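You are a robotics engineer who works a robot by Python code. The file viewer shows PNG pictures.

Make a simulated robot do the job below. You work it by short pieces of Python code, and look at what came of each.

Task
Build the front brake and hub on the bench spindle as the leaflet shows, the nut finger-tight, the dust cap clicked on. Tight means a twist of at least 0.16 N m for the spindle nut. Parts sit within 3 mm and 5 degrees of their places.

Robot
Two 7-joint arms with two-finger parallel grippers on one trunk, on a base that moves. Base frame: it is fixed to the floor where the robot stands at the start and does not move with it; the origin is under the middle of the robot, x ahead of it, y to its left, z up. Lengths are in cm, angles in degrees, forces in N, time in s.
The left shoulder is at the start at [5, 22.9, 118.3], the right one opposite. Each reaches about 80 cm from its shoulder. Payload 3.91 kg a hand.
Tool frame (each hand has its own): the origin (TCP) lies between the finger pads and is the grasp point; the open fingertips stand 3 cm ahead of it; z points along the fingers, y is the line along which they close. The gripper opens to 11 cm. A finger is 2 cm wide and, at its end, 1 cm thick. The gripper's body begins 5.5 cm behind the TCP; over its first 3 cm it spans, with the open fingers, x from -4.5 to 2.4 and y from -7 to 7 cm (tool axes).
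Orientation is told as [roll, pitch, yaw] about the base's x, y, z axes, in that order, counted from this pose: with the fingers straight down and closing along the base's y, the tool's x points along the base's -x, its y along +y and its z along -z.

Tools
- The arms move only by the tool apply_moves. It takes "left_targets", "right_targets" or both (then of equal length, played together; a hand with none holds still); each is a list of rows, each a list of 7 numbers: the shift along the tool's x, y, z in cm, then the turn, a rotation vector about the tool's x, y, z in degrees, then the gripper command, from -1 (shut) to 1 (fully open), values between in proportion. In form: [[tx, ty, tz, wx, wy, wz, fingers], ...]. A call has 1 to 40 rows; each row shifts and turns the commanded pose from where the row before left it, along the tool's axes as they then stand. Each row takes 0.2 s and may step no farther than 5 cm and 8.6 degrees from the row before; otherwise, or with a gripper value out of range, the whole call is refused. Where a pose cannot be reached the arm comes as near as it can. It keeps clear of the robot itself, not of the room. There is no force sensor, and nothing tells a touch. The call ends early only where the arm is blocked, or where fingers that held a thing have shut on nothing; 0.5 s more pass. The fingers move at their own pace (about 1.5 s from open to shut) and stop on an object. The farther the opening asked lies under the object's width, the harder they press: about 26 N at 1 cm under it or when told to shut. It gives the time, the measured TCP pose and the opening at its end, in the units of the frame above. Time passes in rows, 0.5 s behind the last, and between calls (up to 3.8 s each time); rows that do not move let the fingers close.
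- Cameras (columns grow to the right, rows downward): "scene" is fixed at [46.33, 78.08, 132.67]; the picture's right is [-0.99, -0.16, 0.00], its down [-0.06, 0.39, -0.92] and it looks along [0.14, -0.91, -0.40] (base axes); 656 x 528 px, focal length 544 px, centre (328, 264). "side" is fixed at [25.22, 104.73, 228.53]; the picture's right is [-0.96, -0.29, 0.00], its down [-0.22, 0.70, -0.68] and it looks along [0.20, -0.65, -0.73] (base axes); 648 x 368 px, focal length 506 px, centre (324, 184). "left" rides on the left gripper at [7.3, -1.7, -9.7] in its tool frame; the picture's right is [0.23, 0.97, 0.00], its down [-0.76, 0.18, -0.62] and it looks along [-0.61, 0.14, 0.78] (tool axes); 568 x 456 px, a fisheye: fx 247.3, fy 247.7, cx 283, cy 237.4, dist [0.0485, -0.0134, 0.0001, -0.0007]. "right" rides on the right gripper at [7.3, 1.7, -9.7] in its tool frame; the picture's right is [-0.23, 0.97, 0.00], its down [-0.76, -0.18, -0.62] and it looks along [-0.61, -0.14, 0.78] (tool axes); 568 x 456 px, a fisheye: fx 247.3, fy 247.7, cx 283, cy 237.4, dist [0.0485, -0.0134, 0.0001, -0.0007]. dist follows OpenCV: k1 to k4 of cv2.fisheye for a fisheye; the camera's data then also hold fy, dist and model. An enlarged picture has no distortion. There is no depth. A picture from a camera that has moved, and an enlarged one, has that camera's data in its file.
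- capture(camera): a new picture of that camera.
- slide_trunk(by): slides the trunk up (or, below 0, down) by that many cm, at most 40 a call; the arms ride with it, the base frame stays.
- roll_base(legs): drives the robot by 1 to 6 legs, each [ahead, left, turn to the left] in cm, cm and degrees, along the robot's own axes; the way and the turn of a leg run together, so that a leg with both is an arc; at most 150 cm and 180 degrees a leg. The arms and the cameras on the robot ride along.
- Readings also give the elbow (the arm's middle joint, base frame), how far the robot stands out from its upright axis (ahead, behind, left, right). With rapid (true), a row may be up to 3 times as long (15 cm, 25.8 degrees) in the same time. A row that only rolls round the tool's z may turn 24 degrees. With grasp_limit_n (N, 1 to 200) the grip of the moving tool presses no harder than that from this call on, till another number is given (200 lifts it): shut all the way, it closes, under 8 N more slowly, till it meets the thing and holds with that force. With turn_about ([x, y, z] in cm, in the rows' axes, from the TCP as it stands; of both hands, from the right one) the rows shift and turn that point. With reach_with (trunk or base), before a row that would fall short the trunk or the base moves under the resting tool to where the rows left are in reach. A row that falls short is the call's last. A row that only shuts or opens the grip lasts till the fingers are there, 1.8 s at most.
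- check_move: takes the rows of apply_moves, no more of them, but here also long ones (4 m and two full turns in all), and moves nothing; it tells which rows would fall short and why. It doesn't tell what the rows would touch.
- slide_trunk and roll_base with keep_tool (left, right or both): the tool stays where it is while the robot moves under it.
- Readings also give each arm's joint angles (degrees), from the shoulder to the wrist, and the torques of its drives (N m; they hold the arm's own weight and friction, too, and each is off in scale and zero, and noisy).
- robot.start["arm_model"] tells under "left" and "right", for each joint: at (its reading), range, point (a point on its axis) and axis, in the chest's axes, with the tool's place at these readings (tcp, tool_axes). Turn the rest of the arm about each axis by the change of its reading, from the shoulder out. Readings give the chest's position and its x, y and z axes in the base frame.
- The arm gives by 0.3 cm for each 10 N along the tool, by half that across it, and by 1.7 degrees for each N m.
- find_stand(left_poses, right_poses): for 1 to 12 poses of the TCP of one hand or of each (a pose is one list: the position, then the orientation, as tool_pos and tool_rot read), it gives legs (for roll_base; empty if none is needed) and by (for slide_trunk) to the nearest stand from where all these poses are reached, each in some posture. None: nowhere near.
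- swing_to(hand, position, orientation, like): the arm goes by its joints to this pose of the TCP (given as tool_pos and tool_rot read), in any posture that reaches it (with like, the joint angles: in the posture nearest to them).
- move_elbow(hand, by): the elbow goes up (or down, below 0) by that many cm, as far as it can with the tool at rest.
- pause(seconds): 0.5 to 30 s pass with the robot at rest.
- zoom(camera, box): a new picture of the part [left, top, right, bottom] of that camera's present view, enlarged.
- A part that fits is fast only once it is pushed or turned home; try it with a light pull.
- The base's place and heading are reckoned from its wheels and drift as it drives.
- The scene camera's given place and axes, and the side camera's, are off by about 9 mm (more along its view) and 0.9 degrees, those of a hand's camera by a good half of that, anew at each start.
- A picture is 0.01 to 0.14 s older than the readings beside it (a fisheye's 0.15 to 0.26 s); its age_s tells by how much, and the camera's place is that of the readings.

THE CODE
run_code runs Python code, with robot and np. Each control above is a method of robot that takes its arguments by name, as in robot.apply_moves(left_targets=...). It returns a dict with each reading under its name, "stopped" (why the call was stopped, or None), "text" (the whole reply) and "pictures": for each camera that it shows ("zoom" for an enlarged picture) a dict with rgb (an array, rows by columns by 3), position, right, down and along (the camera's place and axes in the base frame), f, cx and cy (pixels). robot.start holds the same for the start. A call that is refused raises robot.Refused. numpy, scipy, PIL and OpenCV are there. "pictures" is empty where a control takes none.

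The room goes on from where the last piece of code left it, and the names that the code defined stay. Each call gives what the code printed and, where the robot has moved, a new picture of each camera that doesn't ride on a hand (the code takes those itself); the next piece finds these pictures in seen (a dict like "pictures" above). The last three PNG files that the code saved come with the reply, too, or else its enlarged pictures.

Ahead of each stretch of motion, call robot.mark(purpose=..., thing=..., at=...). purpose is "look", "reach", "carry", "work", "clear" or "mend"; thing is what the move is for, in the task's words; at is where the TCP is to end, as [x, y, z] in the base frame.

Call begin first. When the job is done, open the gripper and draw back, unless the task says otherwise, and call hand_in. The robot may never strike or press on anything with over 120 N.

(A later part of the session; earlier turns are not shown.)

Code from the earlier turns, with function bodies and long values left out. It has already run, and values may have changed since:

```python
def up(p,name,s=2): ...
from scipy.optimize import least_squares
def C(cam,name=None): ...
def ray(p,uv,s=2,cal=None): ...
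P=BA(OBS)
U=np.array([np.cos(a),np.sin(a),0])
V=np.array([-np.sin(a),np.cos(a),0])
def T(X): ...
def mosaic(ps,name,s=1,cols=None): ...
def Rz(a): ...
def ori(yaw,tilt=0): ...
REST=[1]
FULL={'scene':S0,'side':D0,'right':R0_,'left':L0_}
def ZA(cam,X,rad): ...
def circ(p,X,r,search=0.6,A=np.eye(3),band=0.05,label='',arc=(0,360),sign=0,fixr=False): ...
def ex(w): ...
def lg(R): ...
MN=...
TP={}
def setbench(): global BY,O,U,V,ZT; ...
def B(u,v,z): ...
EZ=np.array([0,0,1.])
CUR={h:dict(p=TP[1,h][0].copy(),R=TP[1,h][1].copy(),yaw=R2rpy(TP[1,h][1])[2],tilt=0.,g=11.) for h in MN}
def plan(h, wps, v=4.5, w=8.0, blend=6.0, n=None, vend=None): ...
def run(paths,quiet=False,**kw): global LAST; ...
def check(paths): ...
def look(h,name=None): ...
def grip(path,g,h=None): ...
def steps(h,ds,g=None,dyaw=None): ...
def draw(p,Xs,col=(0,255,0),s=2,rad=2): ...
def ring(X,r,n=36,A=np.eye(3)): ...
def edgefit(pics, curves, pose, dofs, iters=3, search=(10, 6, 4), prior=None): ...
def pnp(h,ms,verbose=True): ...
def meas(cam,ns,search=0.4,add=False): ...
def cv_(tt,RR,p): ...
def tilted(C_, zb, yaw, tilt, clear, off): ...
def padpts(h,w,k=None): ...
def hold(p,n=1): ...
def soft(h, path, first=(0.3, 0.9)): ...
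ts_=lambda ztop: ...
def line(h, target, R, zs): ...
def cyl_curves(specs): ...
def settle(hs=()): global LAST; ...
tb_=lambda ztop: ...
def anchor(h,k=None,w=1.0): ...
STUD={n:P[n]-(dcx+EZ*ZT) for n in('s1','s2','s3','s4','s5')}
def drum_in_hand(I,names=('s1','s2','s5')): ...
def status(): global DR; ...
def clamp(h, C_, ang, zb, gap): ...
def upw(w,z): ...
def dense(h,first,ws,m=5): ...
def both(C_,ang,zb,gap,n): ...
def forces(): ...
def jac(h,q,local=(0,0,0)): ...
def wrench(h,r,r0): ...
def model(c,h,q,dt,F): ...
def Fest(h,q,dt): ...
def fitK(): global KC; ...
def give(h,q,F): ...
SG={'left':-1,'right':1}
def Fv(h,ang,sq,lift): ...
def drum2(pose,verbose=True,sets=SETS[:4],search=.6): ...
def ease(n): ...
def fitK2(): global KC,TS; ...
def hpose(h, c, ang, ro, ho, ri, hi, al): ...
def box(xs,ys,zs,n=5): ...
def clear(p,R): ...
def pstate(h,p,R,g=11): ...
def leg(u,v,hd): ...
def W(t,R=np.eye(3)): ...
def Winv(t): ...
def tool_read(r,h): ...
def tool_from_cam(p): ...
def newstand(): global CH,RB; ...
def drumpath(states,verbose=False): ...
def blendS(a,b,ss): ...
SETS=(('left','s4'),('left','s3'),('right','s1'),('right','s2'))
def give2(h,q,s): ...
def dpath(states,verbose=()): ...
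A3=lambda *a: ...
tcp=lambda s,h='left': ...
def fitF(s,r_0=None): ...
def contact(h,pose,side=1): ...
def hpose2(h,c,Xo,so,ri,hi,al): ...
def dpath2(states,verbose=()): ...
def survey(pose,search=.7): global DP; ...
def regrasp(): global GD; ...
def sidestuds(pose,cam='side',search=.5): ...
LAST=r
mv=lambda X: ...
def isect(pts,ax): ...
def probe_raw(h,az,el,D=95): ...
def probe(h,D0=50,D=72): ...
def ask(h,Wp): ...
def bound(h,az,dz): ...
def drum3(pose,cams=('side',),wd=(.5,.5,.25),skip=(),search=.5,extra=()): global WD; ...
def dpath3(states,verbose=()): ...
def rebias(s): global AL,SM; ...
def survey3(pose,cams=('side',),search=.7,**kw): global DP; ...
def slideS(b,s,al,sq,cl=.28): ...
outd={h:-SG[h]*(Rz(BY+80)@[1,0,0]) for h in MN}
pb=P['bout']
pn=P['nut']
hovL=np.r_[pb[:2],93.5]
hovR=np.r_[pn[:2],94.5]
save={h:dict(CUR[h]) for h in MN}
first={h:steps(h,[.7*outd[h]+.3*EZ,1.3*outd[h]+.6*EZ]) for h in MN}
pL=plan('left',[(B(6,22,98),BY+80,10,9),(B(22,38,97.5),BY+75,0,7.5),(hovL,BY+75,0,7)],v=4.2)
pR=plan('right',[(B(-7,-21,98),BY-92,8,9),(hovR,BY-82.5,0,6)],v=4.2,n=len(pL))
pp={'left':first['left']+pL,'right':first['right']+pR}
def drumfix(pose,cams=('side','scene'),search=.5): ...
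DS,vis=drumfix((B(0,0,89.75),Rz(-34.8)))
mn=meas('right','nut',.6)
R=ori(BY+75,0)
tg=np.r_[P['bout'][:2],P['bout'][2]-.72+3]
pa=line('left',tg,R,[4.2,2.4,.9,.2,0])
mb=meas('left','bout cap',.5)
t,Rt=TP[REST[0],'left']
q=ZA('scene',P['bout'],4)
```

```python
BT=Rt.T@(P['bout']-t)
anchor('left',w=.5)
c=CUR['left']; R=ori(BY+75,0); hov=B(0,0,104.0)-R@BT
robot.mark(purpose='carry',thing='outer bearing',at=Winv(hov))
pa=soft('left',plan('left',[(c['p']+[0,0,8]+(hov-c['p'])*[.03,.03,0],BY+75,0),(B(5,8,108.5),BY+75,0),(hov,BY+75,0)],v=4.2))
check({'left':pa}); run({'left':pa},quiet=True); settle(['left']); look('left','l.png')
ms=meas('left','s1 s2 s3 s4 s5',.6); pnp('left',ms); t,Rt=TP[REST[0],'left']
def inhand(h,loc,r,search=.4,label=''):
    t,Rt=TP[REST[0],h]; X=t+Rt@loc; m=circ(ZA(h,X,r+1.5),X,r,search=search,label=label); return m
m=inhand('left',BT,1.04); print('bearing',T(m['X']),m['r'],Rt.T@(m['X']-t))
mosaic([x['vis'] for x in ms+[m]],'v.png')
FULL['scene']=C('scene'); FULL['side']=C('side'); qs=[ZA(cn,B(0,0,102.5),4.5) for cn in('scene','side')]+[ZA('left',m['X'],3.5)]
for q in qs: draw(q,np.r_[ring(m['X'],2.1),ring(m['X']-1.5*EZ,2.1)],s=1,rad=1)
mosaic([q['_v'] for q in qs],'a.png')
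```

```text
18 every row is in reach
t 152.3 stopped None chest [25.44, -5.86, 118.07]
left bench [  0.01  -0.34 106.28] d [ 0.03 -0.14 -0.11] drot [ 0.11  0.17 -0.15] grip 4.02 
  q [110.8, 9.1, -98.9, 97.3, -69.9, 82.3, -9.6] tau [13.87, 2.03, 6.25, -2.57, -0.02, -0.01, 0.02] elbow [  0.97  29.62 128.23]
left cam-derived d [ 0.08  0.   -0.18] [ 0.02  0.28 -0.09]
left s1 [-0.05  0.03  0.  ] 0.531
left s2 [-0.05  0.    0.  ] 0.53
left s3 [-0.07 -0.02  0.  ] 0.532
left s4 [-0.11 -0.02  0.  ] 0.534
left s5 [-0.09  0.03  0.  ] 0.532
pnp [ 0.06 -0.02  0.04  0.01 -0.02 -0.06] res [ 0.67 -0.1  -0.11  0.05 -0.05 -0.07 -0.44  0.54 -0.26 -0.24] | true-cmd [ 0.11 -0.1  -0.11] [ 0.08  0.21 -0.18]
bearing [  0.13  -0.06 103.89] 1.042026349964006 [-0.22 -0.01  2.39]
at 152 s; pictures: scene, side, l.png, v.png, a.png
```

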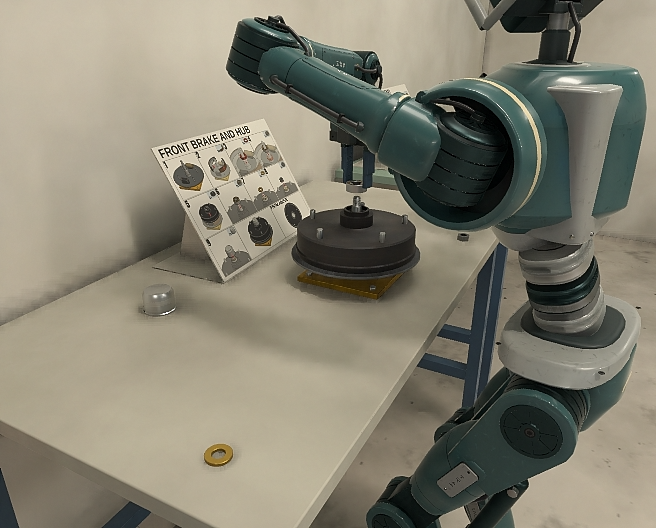

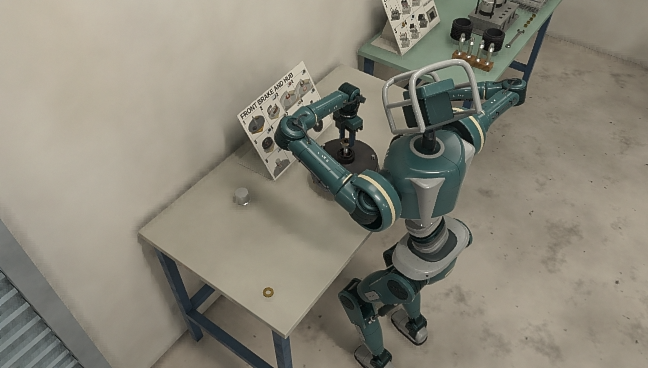

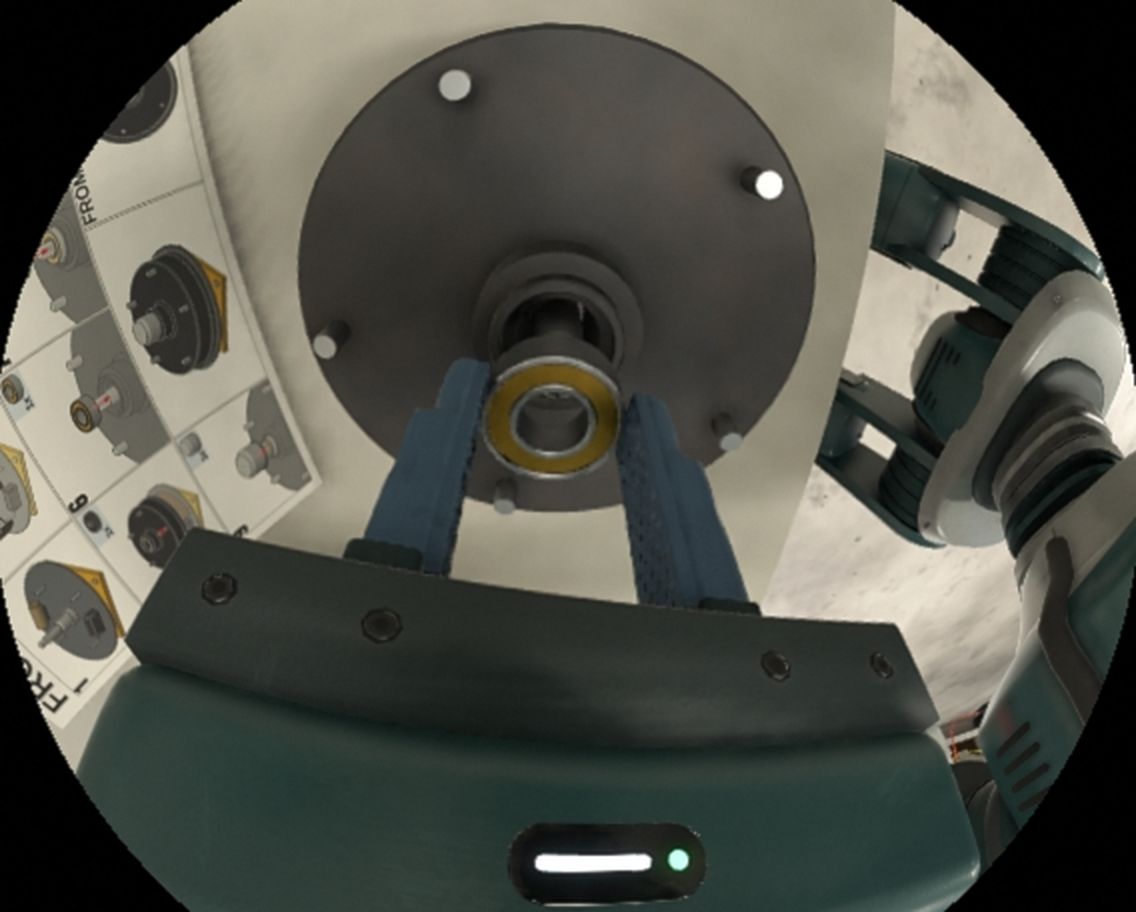

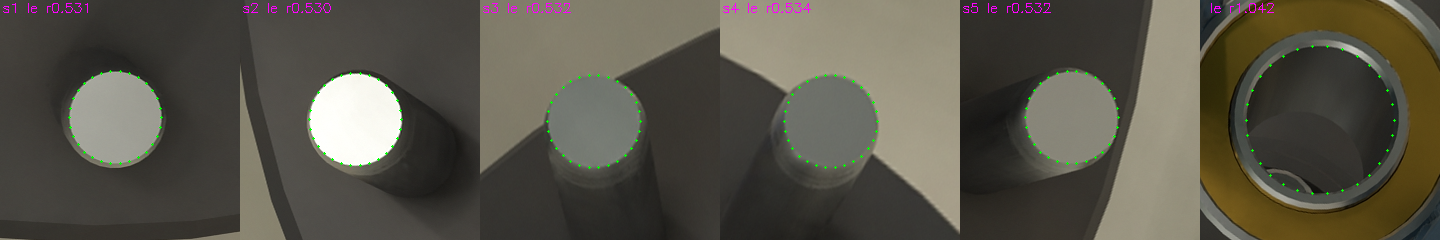

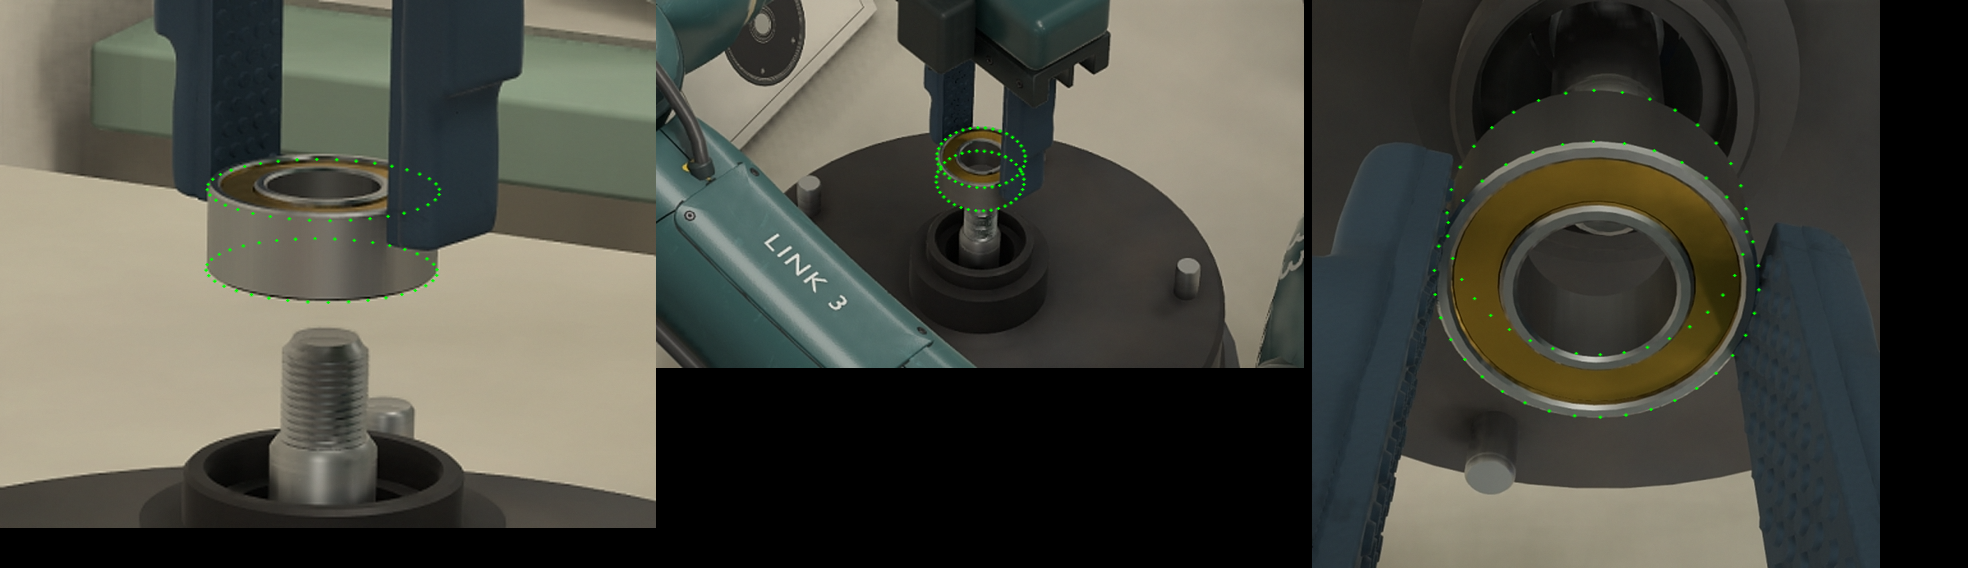

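```python
anchor('left',w=.85)
tg=B(0,-.01,101.2)-R@BT
robot.mark(purpose='carry',thing='outer bearing',at=Winv(B(0,0,99.4)-R@BT))
run({'left':line('left',tg,R,[2.1,1.1,.3,0])},quiet=True); settle(['left']); look('left','l.png')
def where(h,loc,r,names='s1 s2 s3 s4 s5',rings=((2.1,0),(2.1,-1.5)),zc=100):
    ms=meas(h,names,.5); pnp(h,ms); t,Rt=TP[REST[0],h]
    m=inhand(h,loc,r); print('part',T(m['X']),'r %.3f'%m['r'],'in tool',Rt.T@(m['X']-t))
    FULL['scene']=C('scene'); FULL['side']=C('side'); qs=[ZA('scene',B(0,0,zc),4.5),ZA(h,m['X'],3.5)]
    for q in qs: draw(q,np.concatenate([ring(m['X']+z*EZ,r_) for r_,z in rings]),s=1,rad=1)
    mosaic([q['_v'] for q in qs]+[m['vis']],'a.png'); return m
m=where('left',BT,1.04,'s1 s2 s3 s4 s5 top'); rfree=LAST
```

```text
t 154.0 stopped None chest [25.44, -5.85, 117.96]
left bench [ -0.26  -0.36 103.39] d [-0.23 -0.07 -0.2 ] drot [ 0.19 -0.25 -0.15] grip 4.02 
  q [109.5, 8.3, -102.1, 98.7, -72.2, 78.8, -8.2] tau [13.84, 2.74, 6.18, -2.55, -0.03, 0.02, 0.0] elbow [  1.26  28.85 127.89]
left cam-derived d [-0.1  -0.06 -0.13] [ 0.08 -0.37 -0.2 ]
left s1 [0.03 0.03 0.  ] 0.531
left s2 [0.03 0.02 0.  ] 0.53
left s3 [0.02 0.   0.  ] 0.532
left s4 [-0.01 -0.02  0.  ] 0.549
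left s5 [0.   0.03 0.  ] 0.531
left top [-0.    0.05  0.  ] 0.596
pnp [-0.01 -0.04  0.02  0.06  0.02 -0.02] res [ 0.98  0.19  0.64  0.33  0.32 -0.16  0.22  1.18 -0.11  0.12 -1.94 -1.36] | true-cmd [-0.18 -0.11 -0.14] [ 0.2  -0.29 -0.19]
part [ -0.12  -0.15 101.06] r 1.038 in tool [-0.23 -0.01  2.39]
at 154 s; pictures: scene, side, l.png, a.png
```

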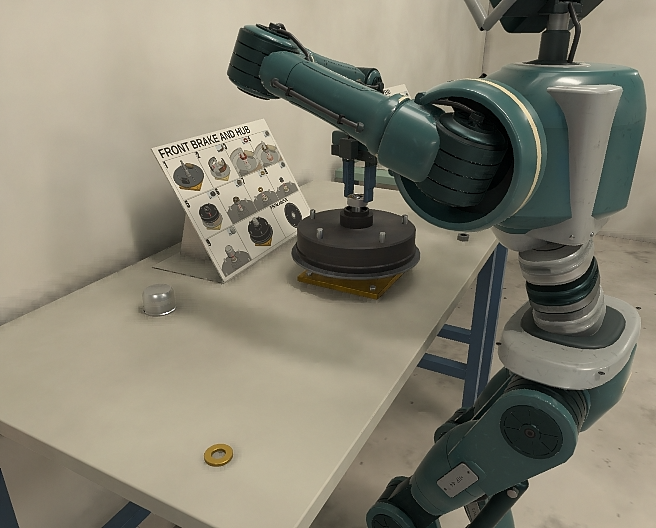

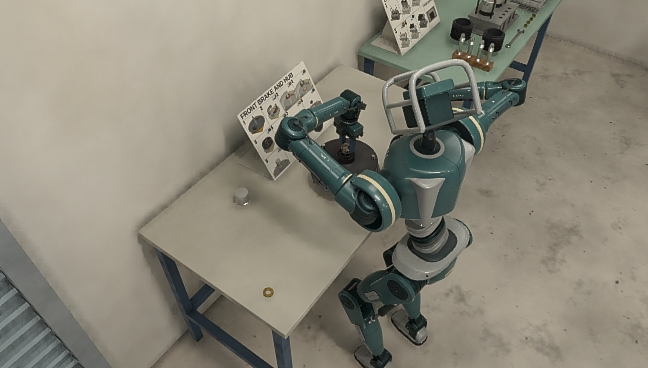

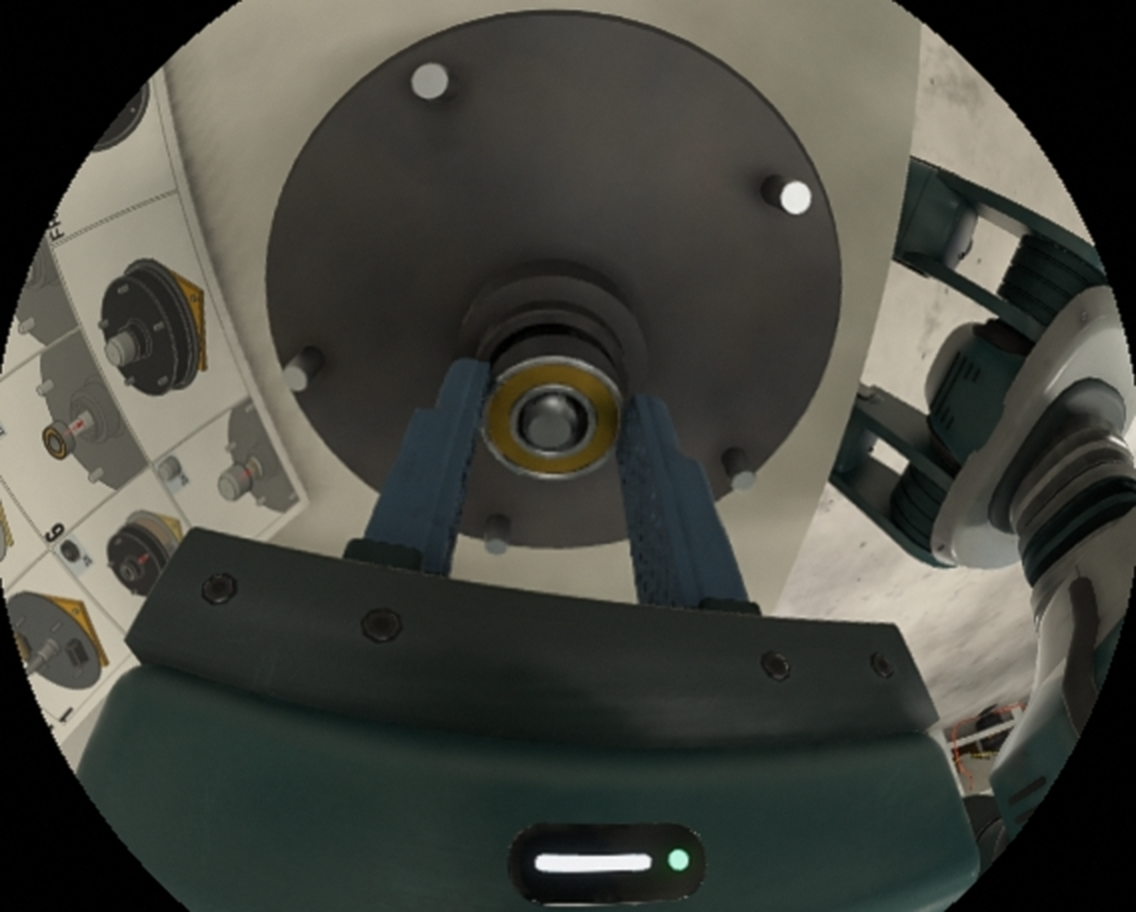

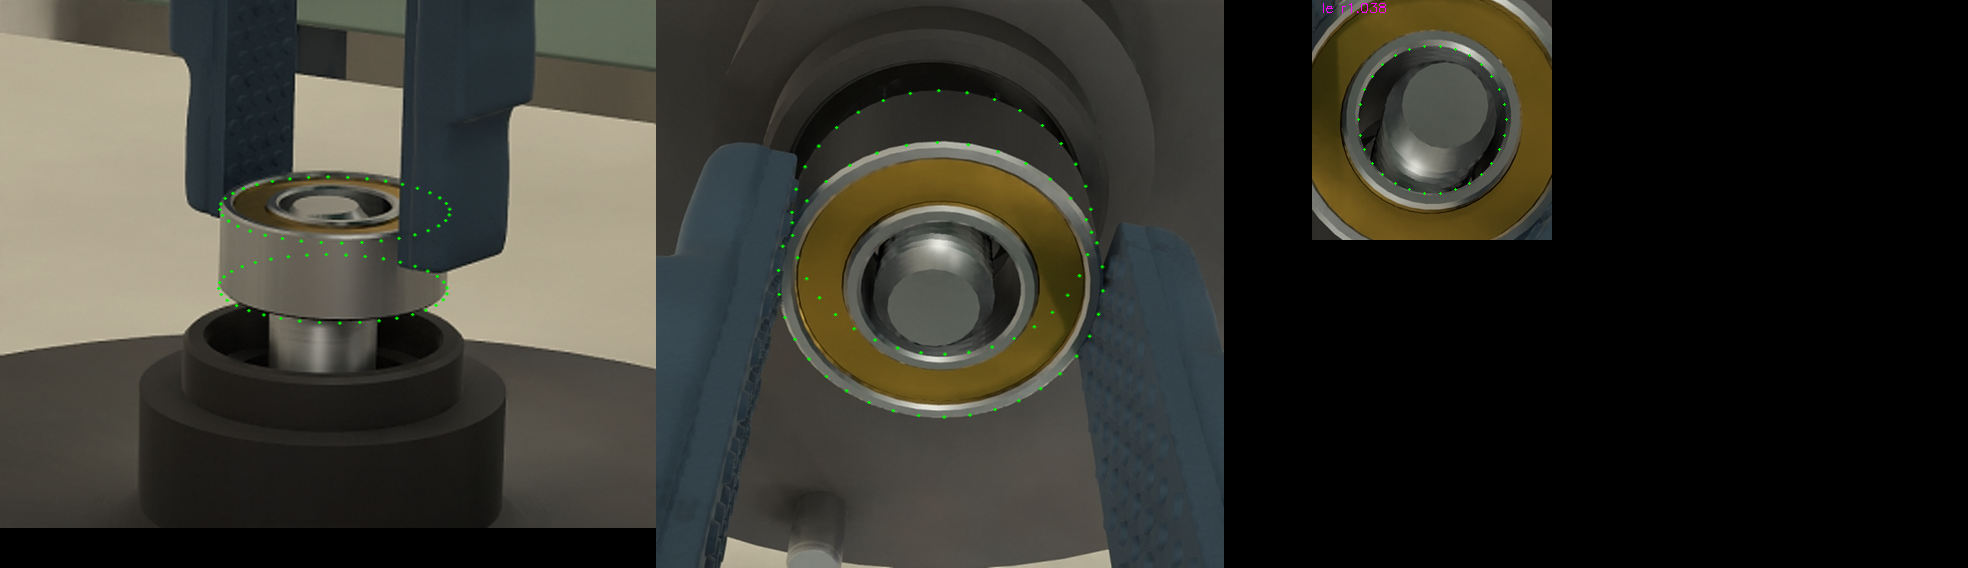

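```python
BT=BT+[.04,0,-.07]
d=(.10*U+.15*V)
robot.mark(purpose='work',thing='outer bearing (press home)',at=Winv(B(0,0,99.4)-R@BT))
run({'left':steps('left',[d-.1*EZ,-.35*EZ,-.5*EZ,-.5*EZ,-.4*EZ,-.3*EZ])},quiet=True); settle(['left']); look('left','l.png')
m=where('left',BT,1.04,'s1 s2 s3 s4 s5 top'); print(wrench('left',LAST,rfree))
```

```text
t 155.9 stopped None chest [25.31, -5.91, 117.86]
left bench [ -0.19  -0.26 102.  ] d [-0.27 -0.11  0.56] drot [-0.25 -0.2   0.05] grip 4.09 
  q [108.1, 8.4, -103.1, 99.1, -73.9, 77.3, -7.7] tau [8.1, 0.44, 1.34, 0.74, 0.11, 0.37, 0.02] elbow [  1.47  29.23 127.03]
left cam-derived d [-0.2  -0.2   0.66] [-0.25 -0.24  0.  ]
left s1 [-0.01  0.03  0.  ] 0.533
left s2 [-0.    0.03  0.  ] 0.529
left s3 [ 0.   -0.04  0.  ] 0.528
left s4 [-0.06 -0.04  0.  ] 0.541
left s5 [-0.02  0.04  0.  ] 0.535
left top [-0.04  0.05  0.  ] 0.598
pnp [ 0.02 -0.05  0.03  0.13  0.04 -0.  ] res [ 0.3   0.4   0.06 -0.17  0.7   0.7  -0.09  1.24  0.38 -0.52 -1.35 -1.13] | true-cmd [-0.21 -0.2   0.64] [-0.12 -0.18  0.02]
part [ 0.05 -0.05 99.76] r 1.070 in tool [-0.31 -0.07  2.32]
[ -1.95   1.24 -16.36]
at 156 s; pictures: scene, side, l.png, a.png
```

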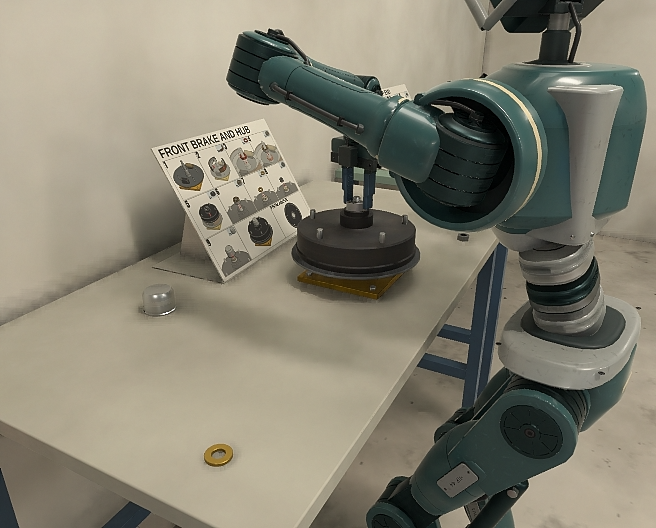

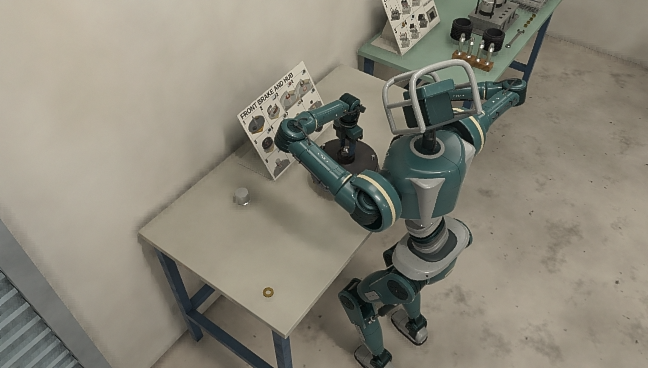

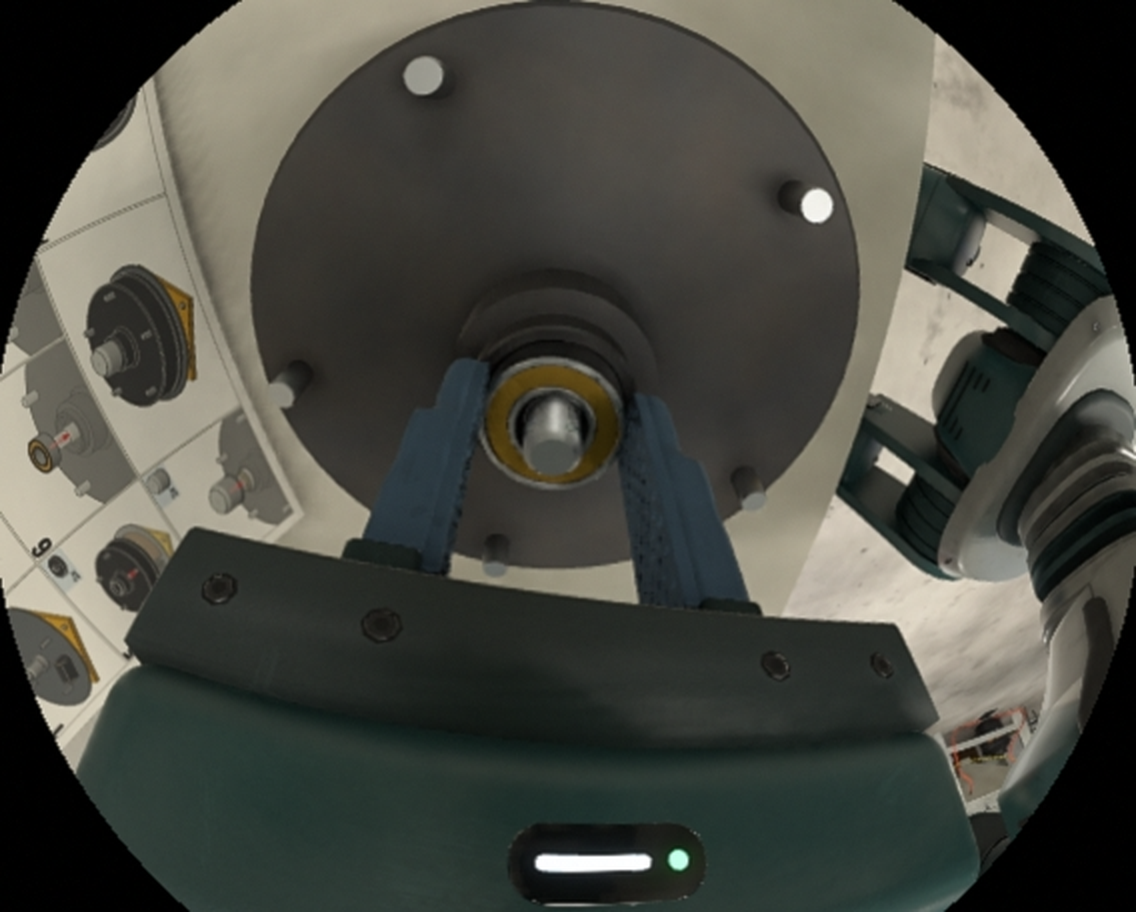

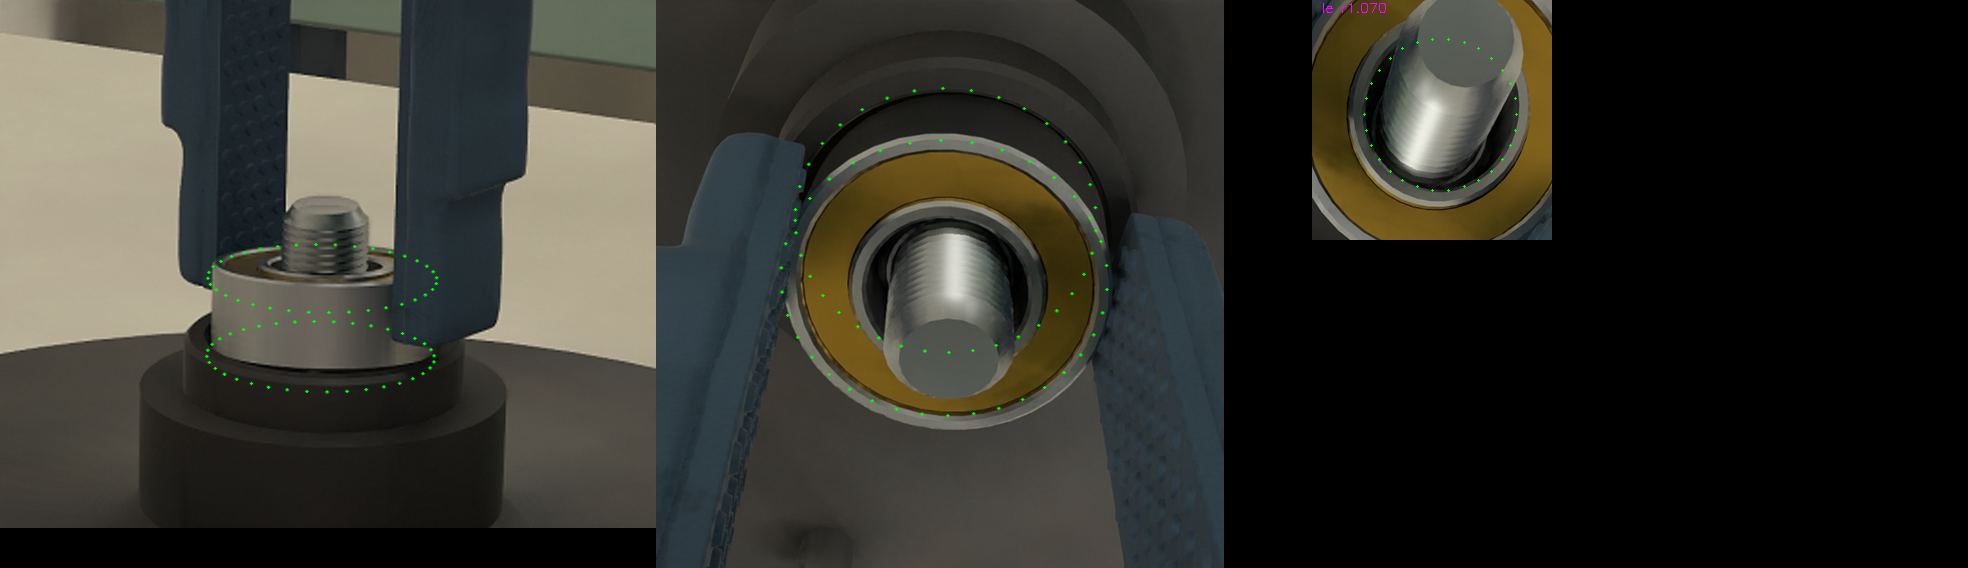

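```python
qs=[ZA('scene',B(0,0,99.5),3.5),ZA('side',B(0,0,99.5),3.5),ZA('left',B(0,0,99.8),3.2)]
def bcurves(tt,RR,p):
    if p['cam']=='left': return cyl_curves([(1.88,0,(-150,150)),(2.1,-1.5,(-45,45)),(1.26,0,(-100,100))])(tt,RR,p)
    return cyl_curves([(2.1,-1.5,(-70,35)),(2.1,-.03,(-70,35))])(tt,RR,p)
pose=(B(0,-.12,100.0),ex(8*U))
pose=edgefit(qs,bcurves,pose,[0,1,2,3,4],search=(10,6,3))
print(T(pose[0]),Rz(-BY)@lg(pose[1]),'bottom',T(pose[0]-1.5*pose[1][:,2]))
up(qs[0]['_v'],'a.png',2); up(qs[2]['_v'],'b.png',2); up(qs[1]['_v'],'c.png',2)
```

```text
edgefit [-0.01 -0.06  0.02 -1.76  1.45  0.  ] n 179 med 0.98
[  0.01  -0.18 100.01] [5.87 0.81 0.06] bottom [-0.02 -0.03 98.52]
at 156 s; pictures: a.png, b.png, c.png
```

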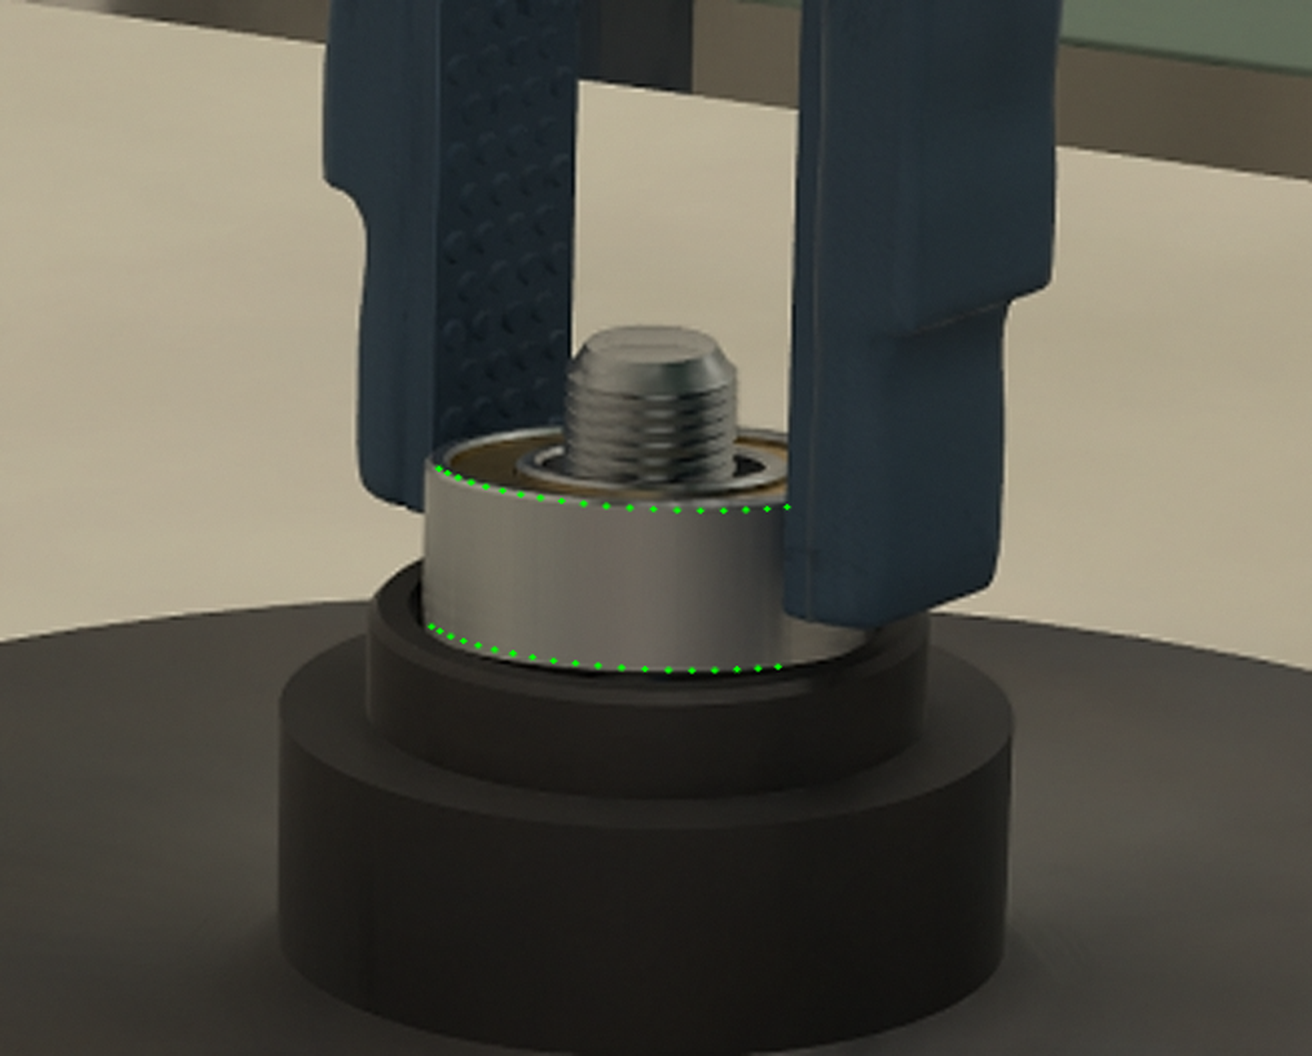

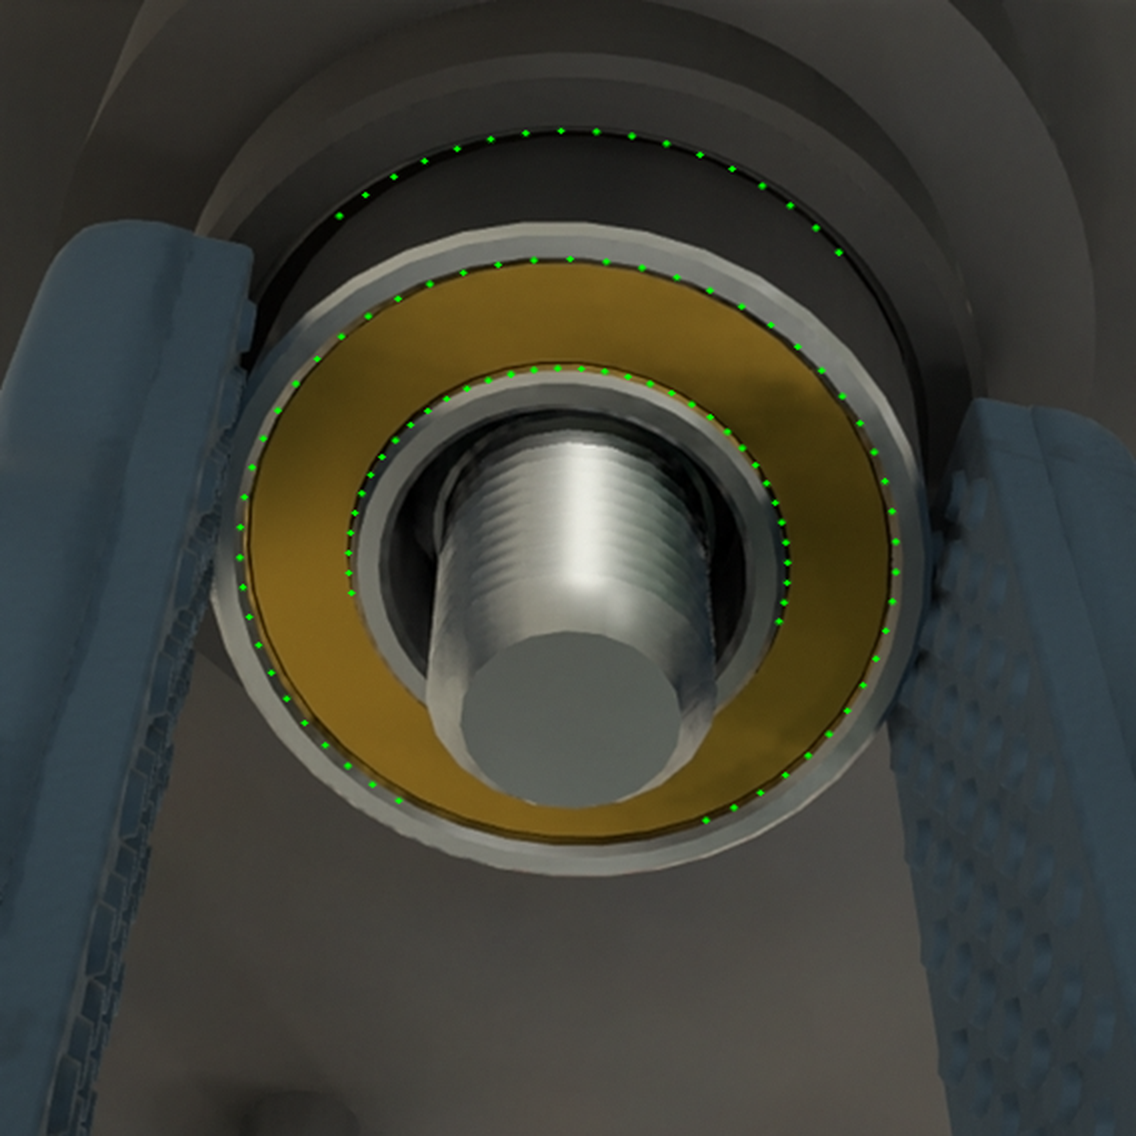

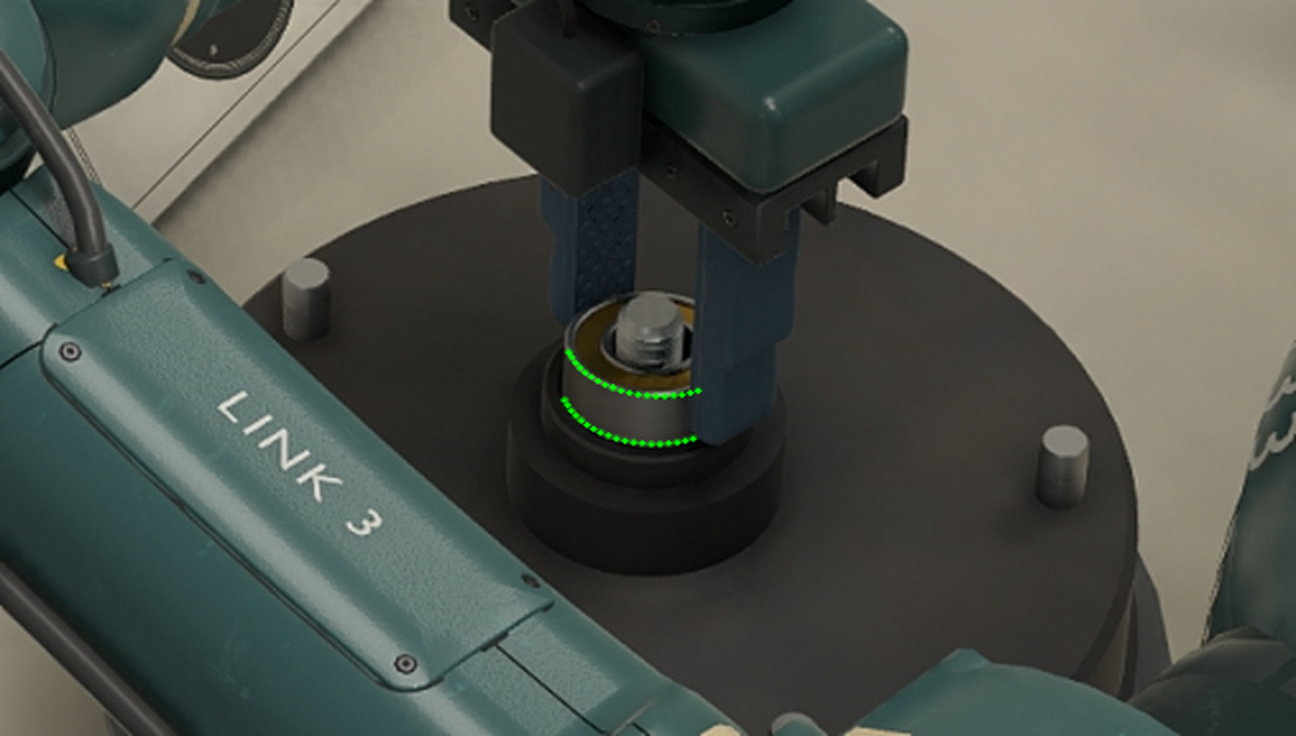

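```python
t,Rt=TP[REST[0],'left']; Bb=pose[0]-1.5*pose[1][:,2]+.03*V; BB=Rt.T@(Bb-t); print('bottom in tool',BB)
bias=np.array([-.18,-.13,-.10])
c=CUR['left']; Rn=ori(BY+75,9.5); print(Rz(-BY)@lg(Rn@R.T))
pa=[]
for f,z in ((0,98.35),(.35,98.62),(.75,98.82),(1,98.9)):
    Rk=ori(BY+75,9.5*f); pa.append(dict(c,p=B(0,-.02-.05*f,z)-Rk@BB-bias,R=Rk,tilt=9.5*f))
print([Rz(-BY)@(k['p']-c['p']) for k in pa])
robot.mark(purpose='mend',thing='outer bearing',at=Winv(pa[-1]['p']))
run({'left':pa},quiet=True); settle(['left']); look('left','l.png')
def bpose(init):
    pnp('left',meas('left','s1 s2 s3 s5 top',.5)); FULL['scene']=C('scene'); FULL['side']=C('side')
    qs=[ZA('scene',B(0,0,99.5),3.5),ZA('side',B(0,0,99.5),3.5),ZA('left',B(0,0,99.8),3.2)]
    ps=edgefit(qs,bcurves,init,[0,1,2,3,4],search=(10,6,3))
    print(T(ps[0]),Rz(-BY)@lg(ps[1]),'bottom',T(ps[0]-1.5*ps[1][:,2]),'force',Rz(-BY)@wrench('left',LAST,rfree))
    up(qs[0]['_v'],'a.png',2); up(qs[2]['_v'],'b.png',2); return ps
def bcurves(tt,RR,p):
    if p['cam']=='left': return cyl_curves([(1.86,0,(-150,150)),(1.22,0,(-100,100))])(tt,RR,p)
    return cyl_curves([(2.1,-1.48,(-70,35)),(2.1,-.05,(-70,35))])(tt,RR,p)
pose=bpose((B(0,0,100.4),ex(-3*U)))
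```

```text
bottom in tool [-0.34  0.01  3.56]
[-9.18  2.46  0.  ]
[array([ 0.02, -0.1 ,  0.56]), array([0.07, 0.08, 0.85]), array([0.13, 0.29, 1.05]), array([0.17, 0.42, 1.12])]
t 157.6 stopped None chest [25.42, -5.99, 117.82]
left bench [  0.     0.3  102.41] d [-0.21  0.02 -0.16] drot [-0.35 -0.36  0.23] grip 4.09 
  q [106.0, 16.0, -100.8, 104.6, -75.5, 70.6, -8.7] tau [13.65, 2.0, 5.93, -0.77, 0.25, 0.69, 0.03] elbow [  1.97  33.21 126.21]
left cam-derived d [-0.1   0.01 -0.11] [-0.42 -0.25  0.19]
left s1 [ 0.01 -0.02  0.  ] 0.546
left s2 [0.03 0.   0.  ] 0.531
left s3 [ 0.03 -0.04  0.  ] 0.53
left s5 [-0.   -0.01  0.  ] 0.538
left top [-0.02  0.02  0.  ] 0.596
pnp [-0.   -0.    0.02  0.08  0.05  0.03] res [ 0.68  1.08  0.64 -0.41  0.91  0.36 -0.08  0.42 -2.46 -1.14] | true-cmd [-0.16  0.01 -0.11] [-0.31 -0.25  0.25]
edgefit [ 0.1   0.11 -0.1   3.64  5.    0.  ] n 156 med 0.35
[  0.06   0.13 100.29] [-1.12  5.9  -0.15] bottom [-0.09  0.1  98.8 ] force [-2.6   2.59  0.39]
at 158 s; pictures: scene, side, l.png, a.png, b.png
```

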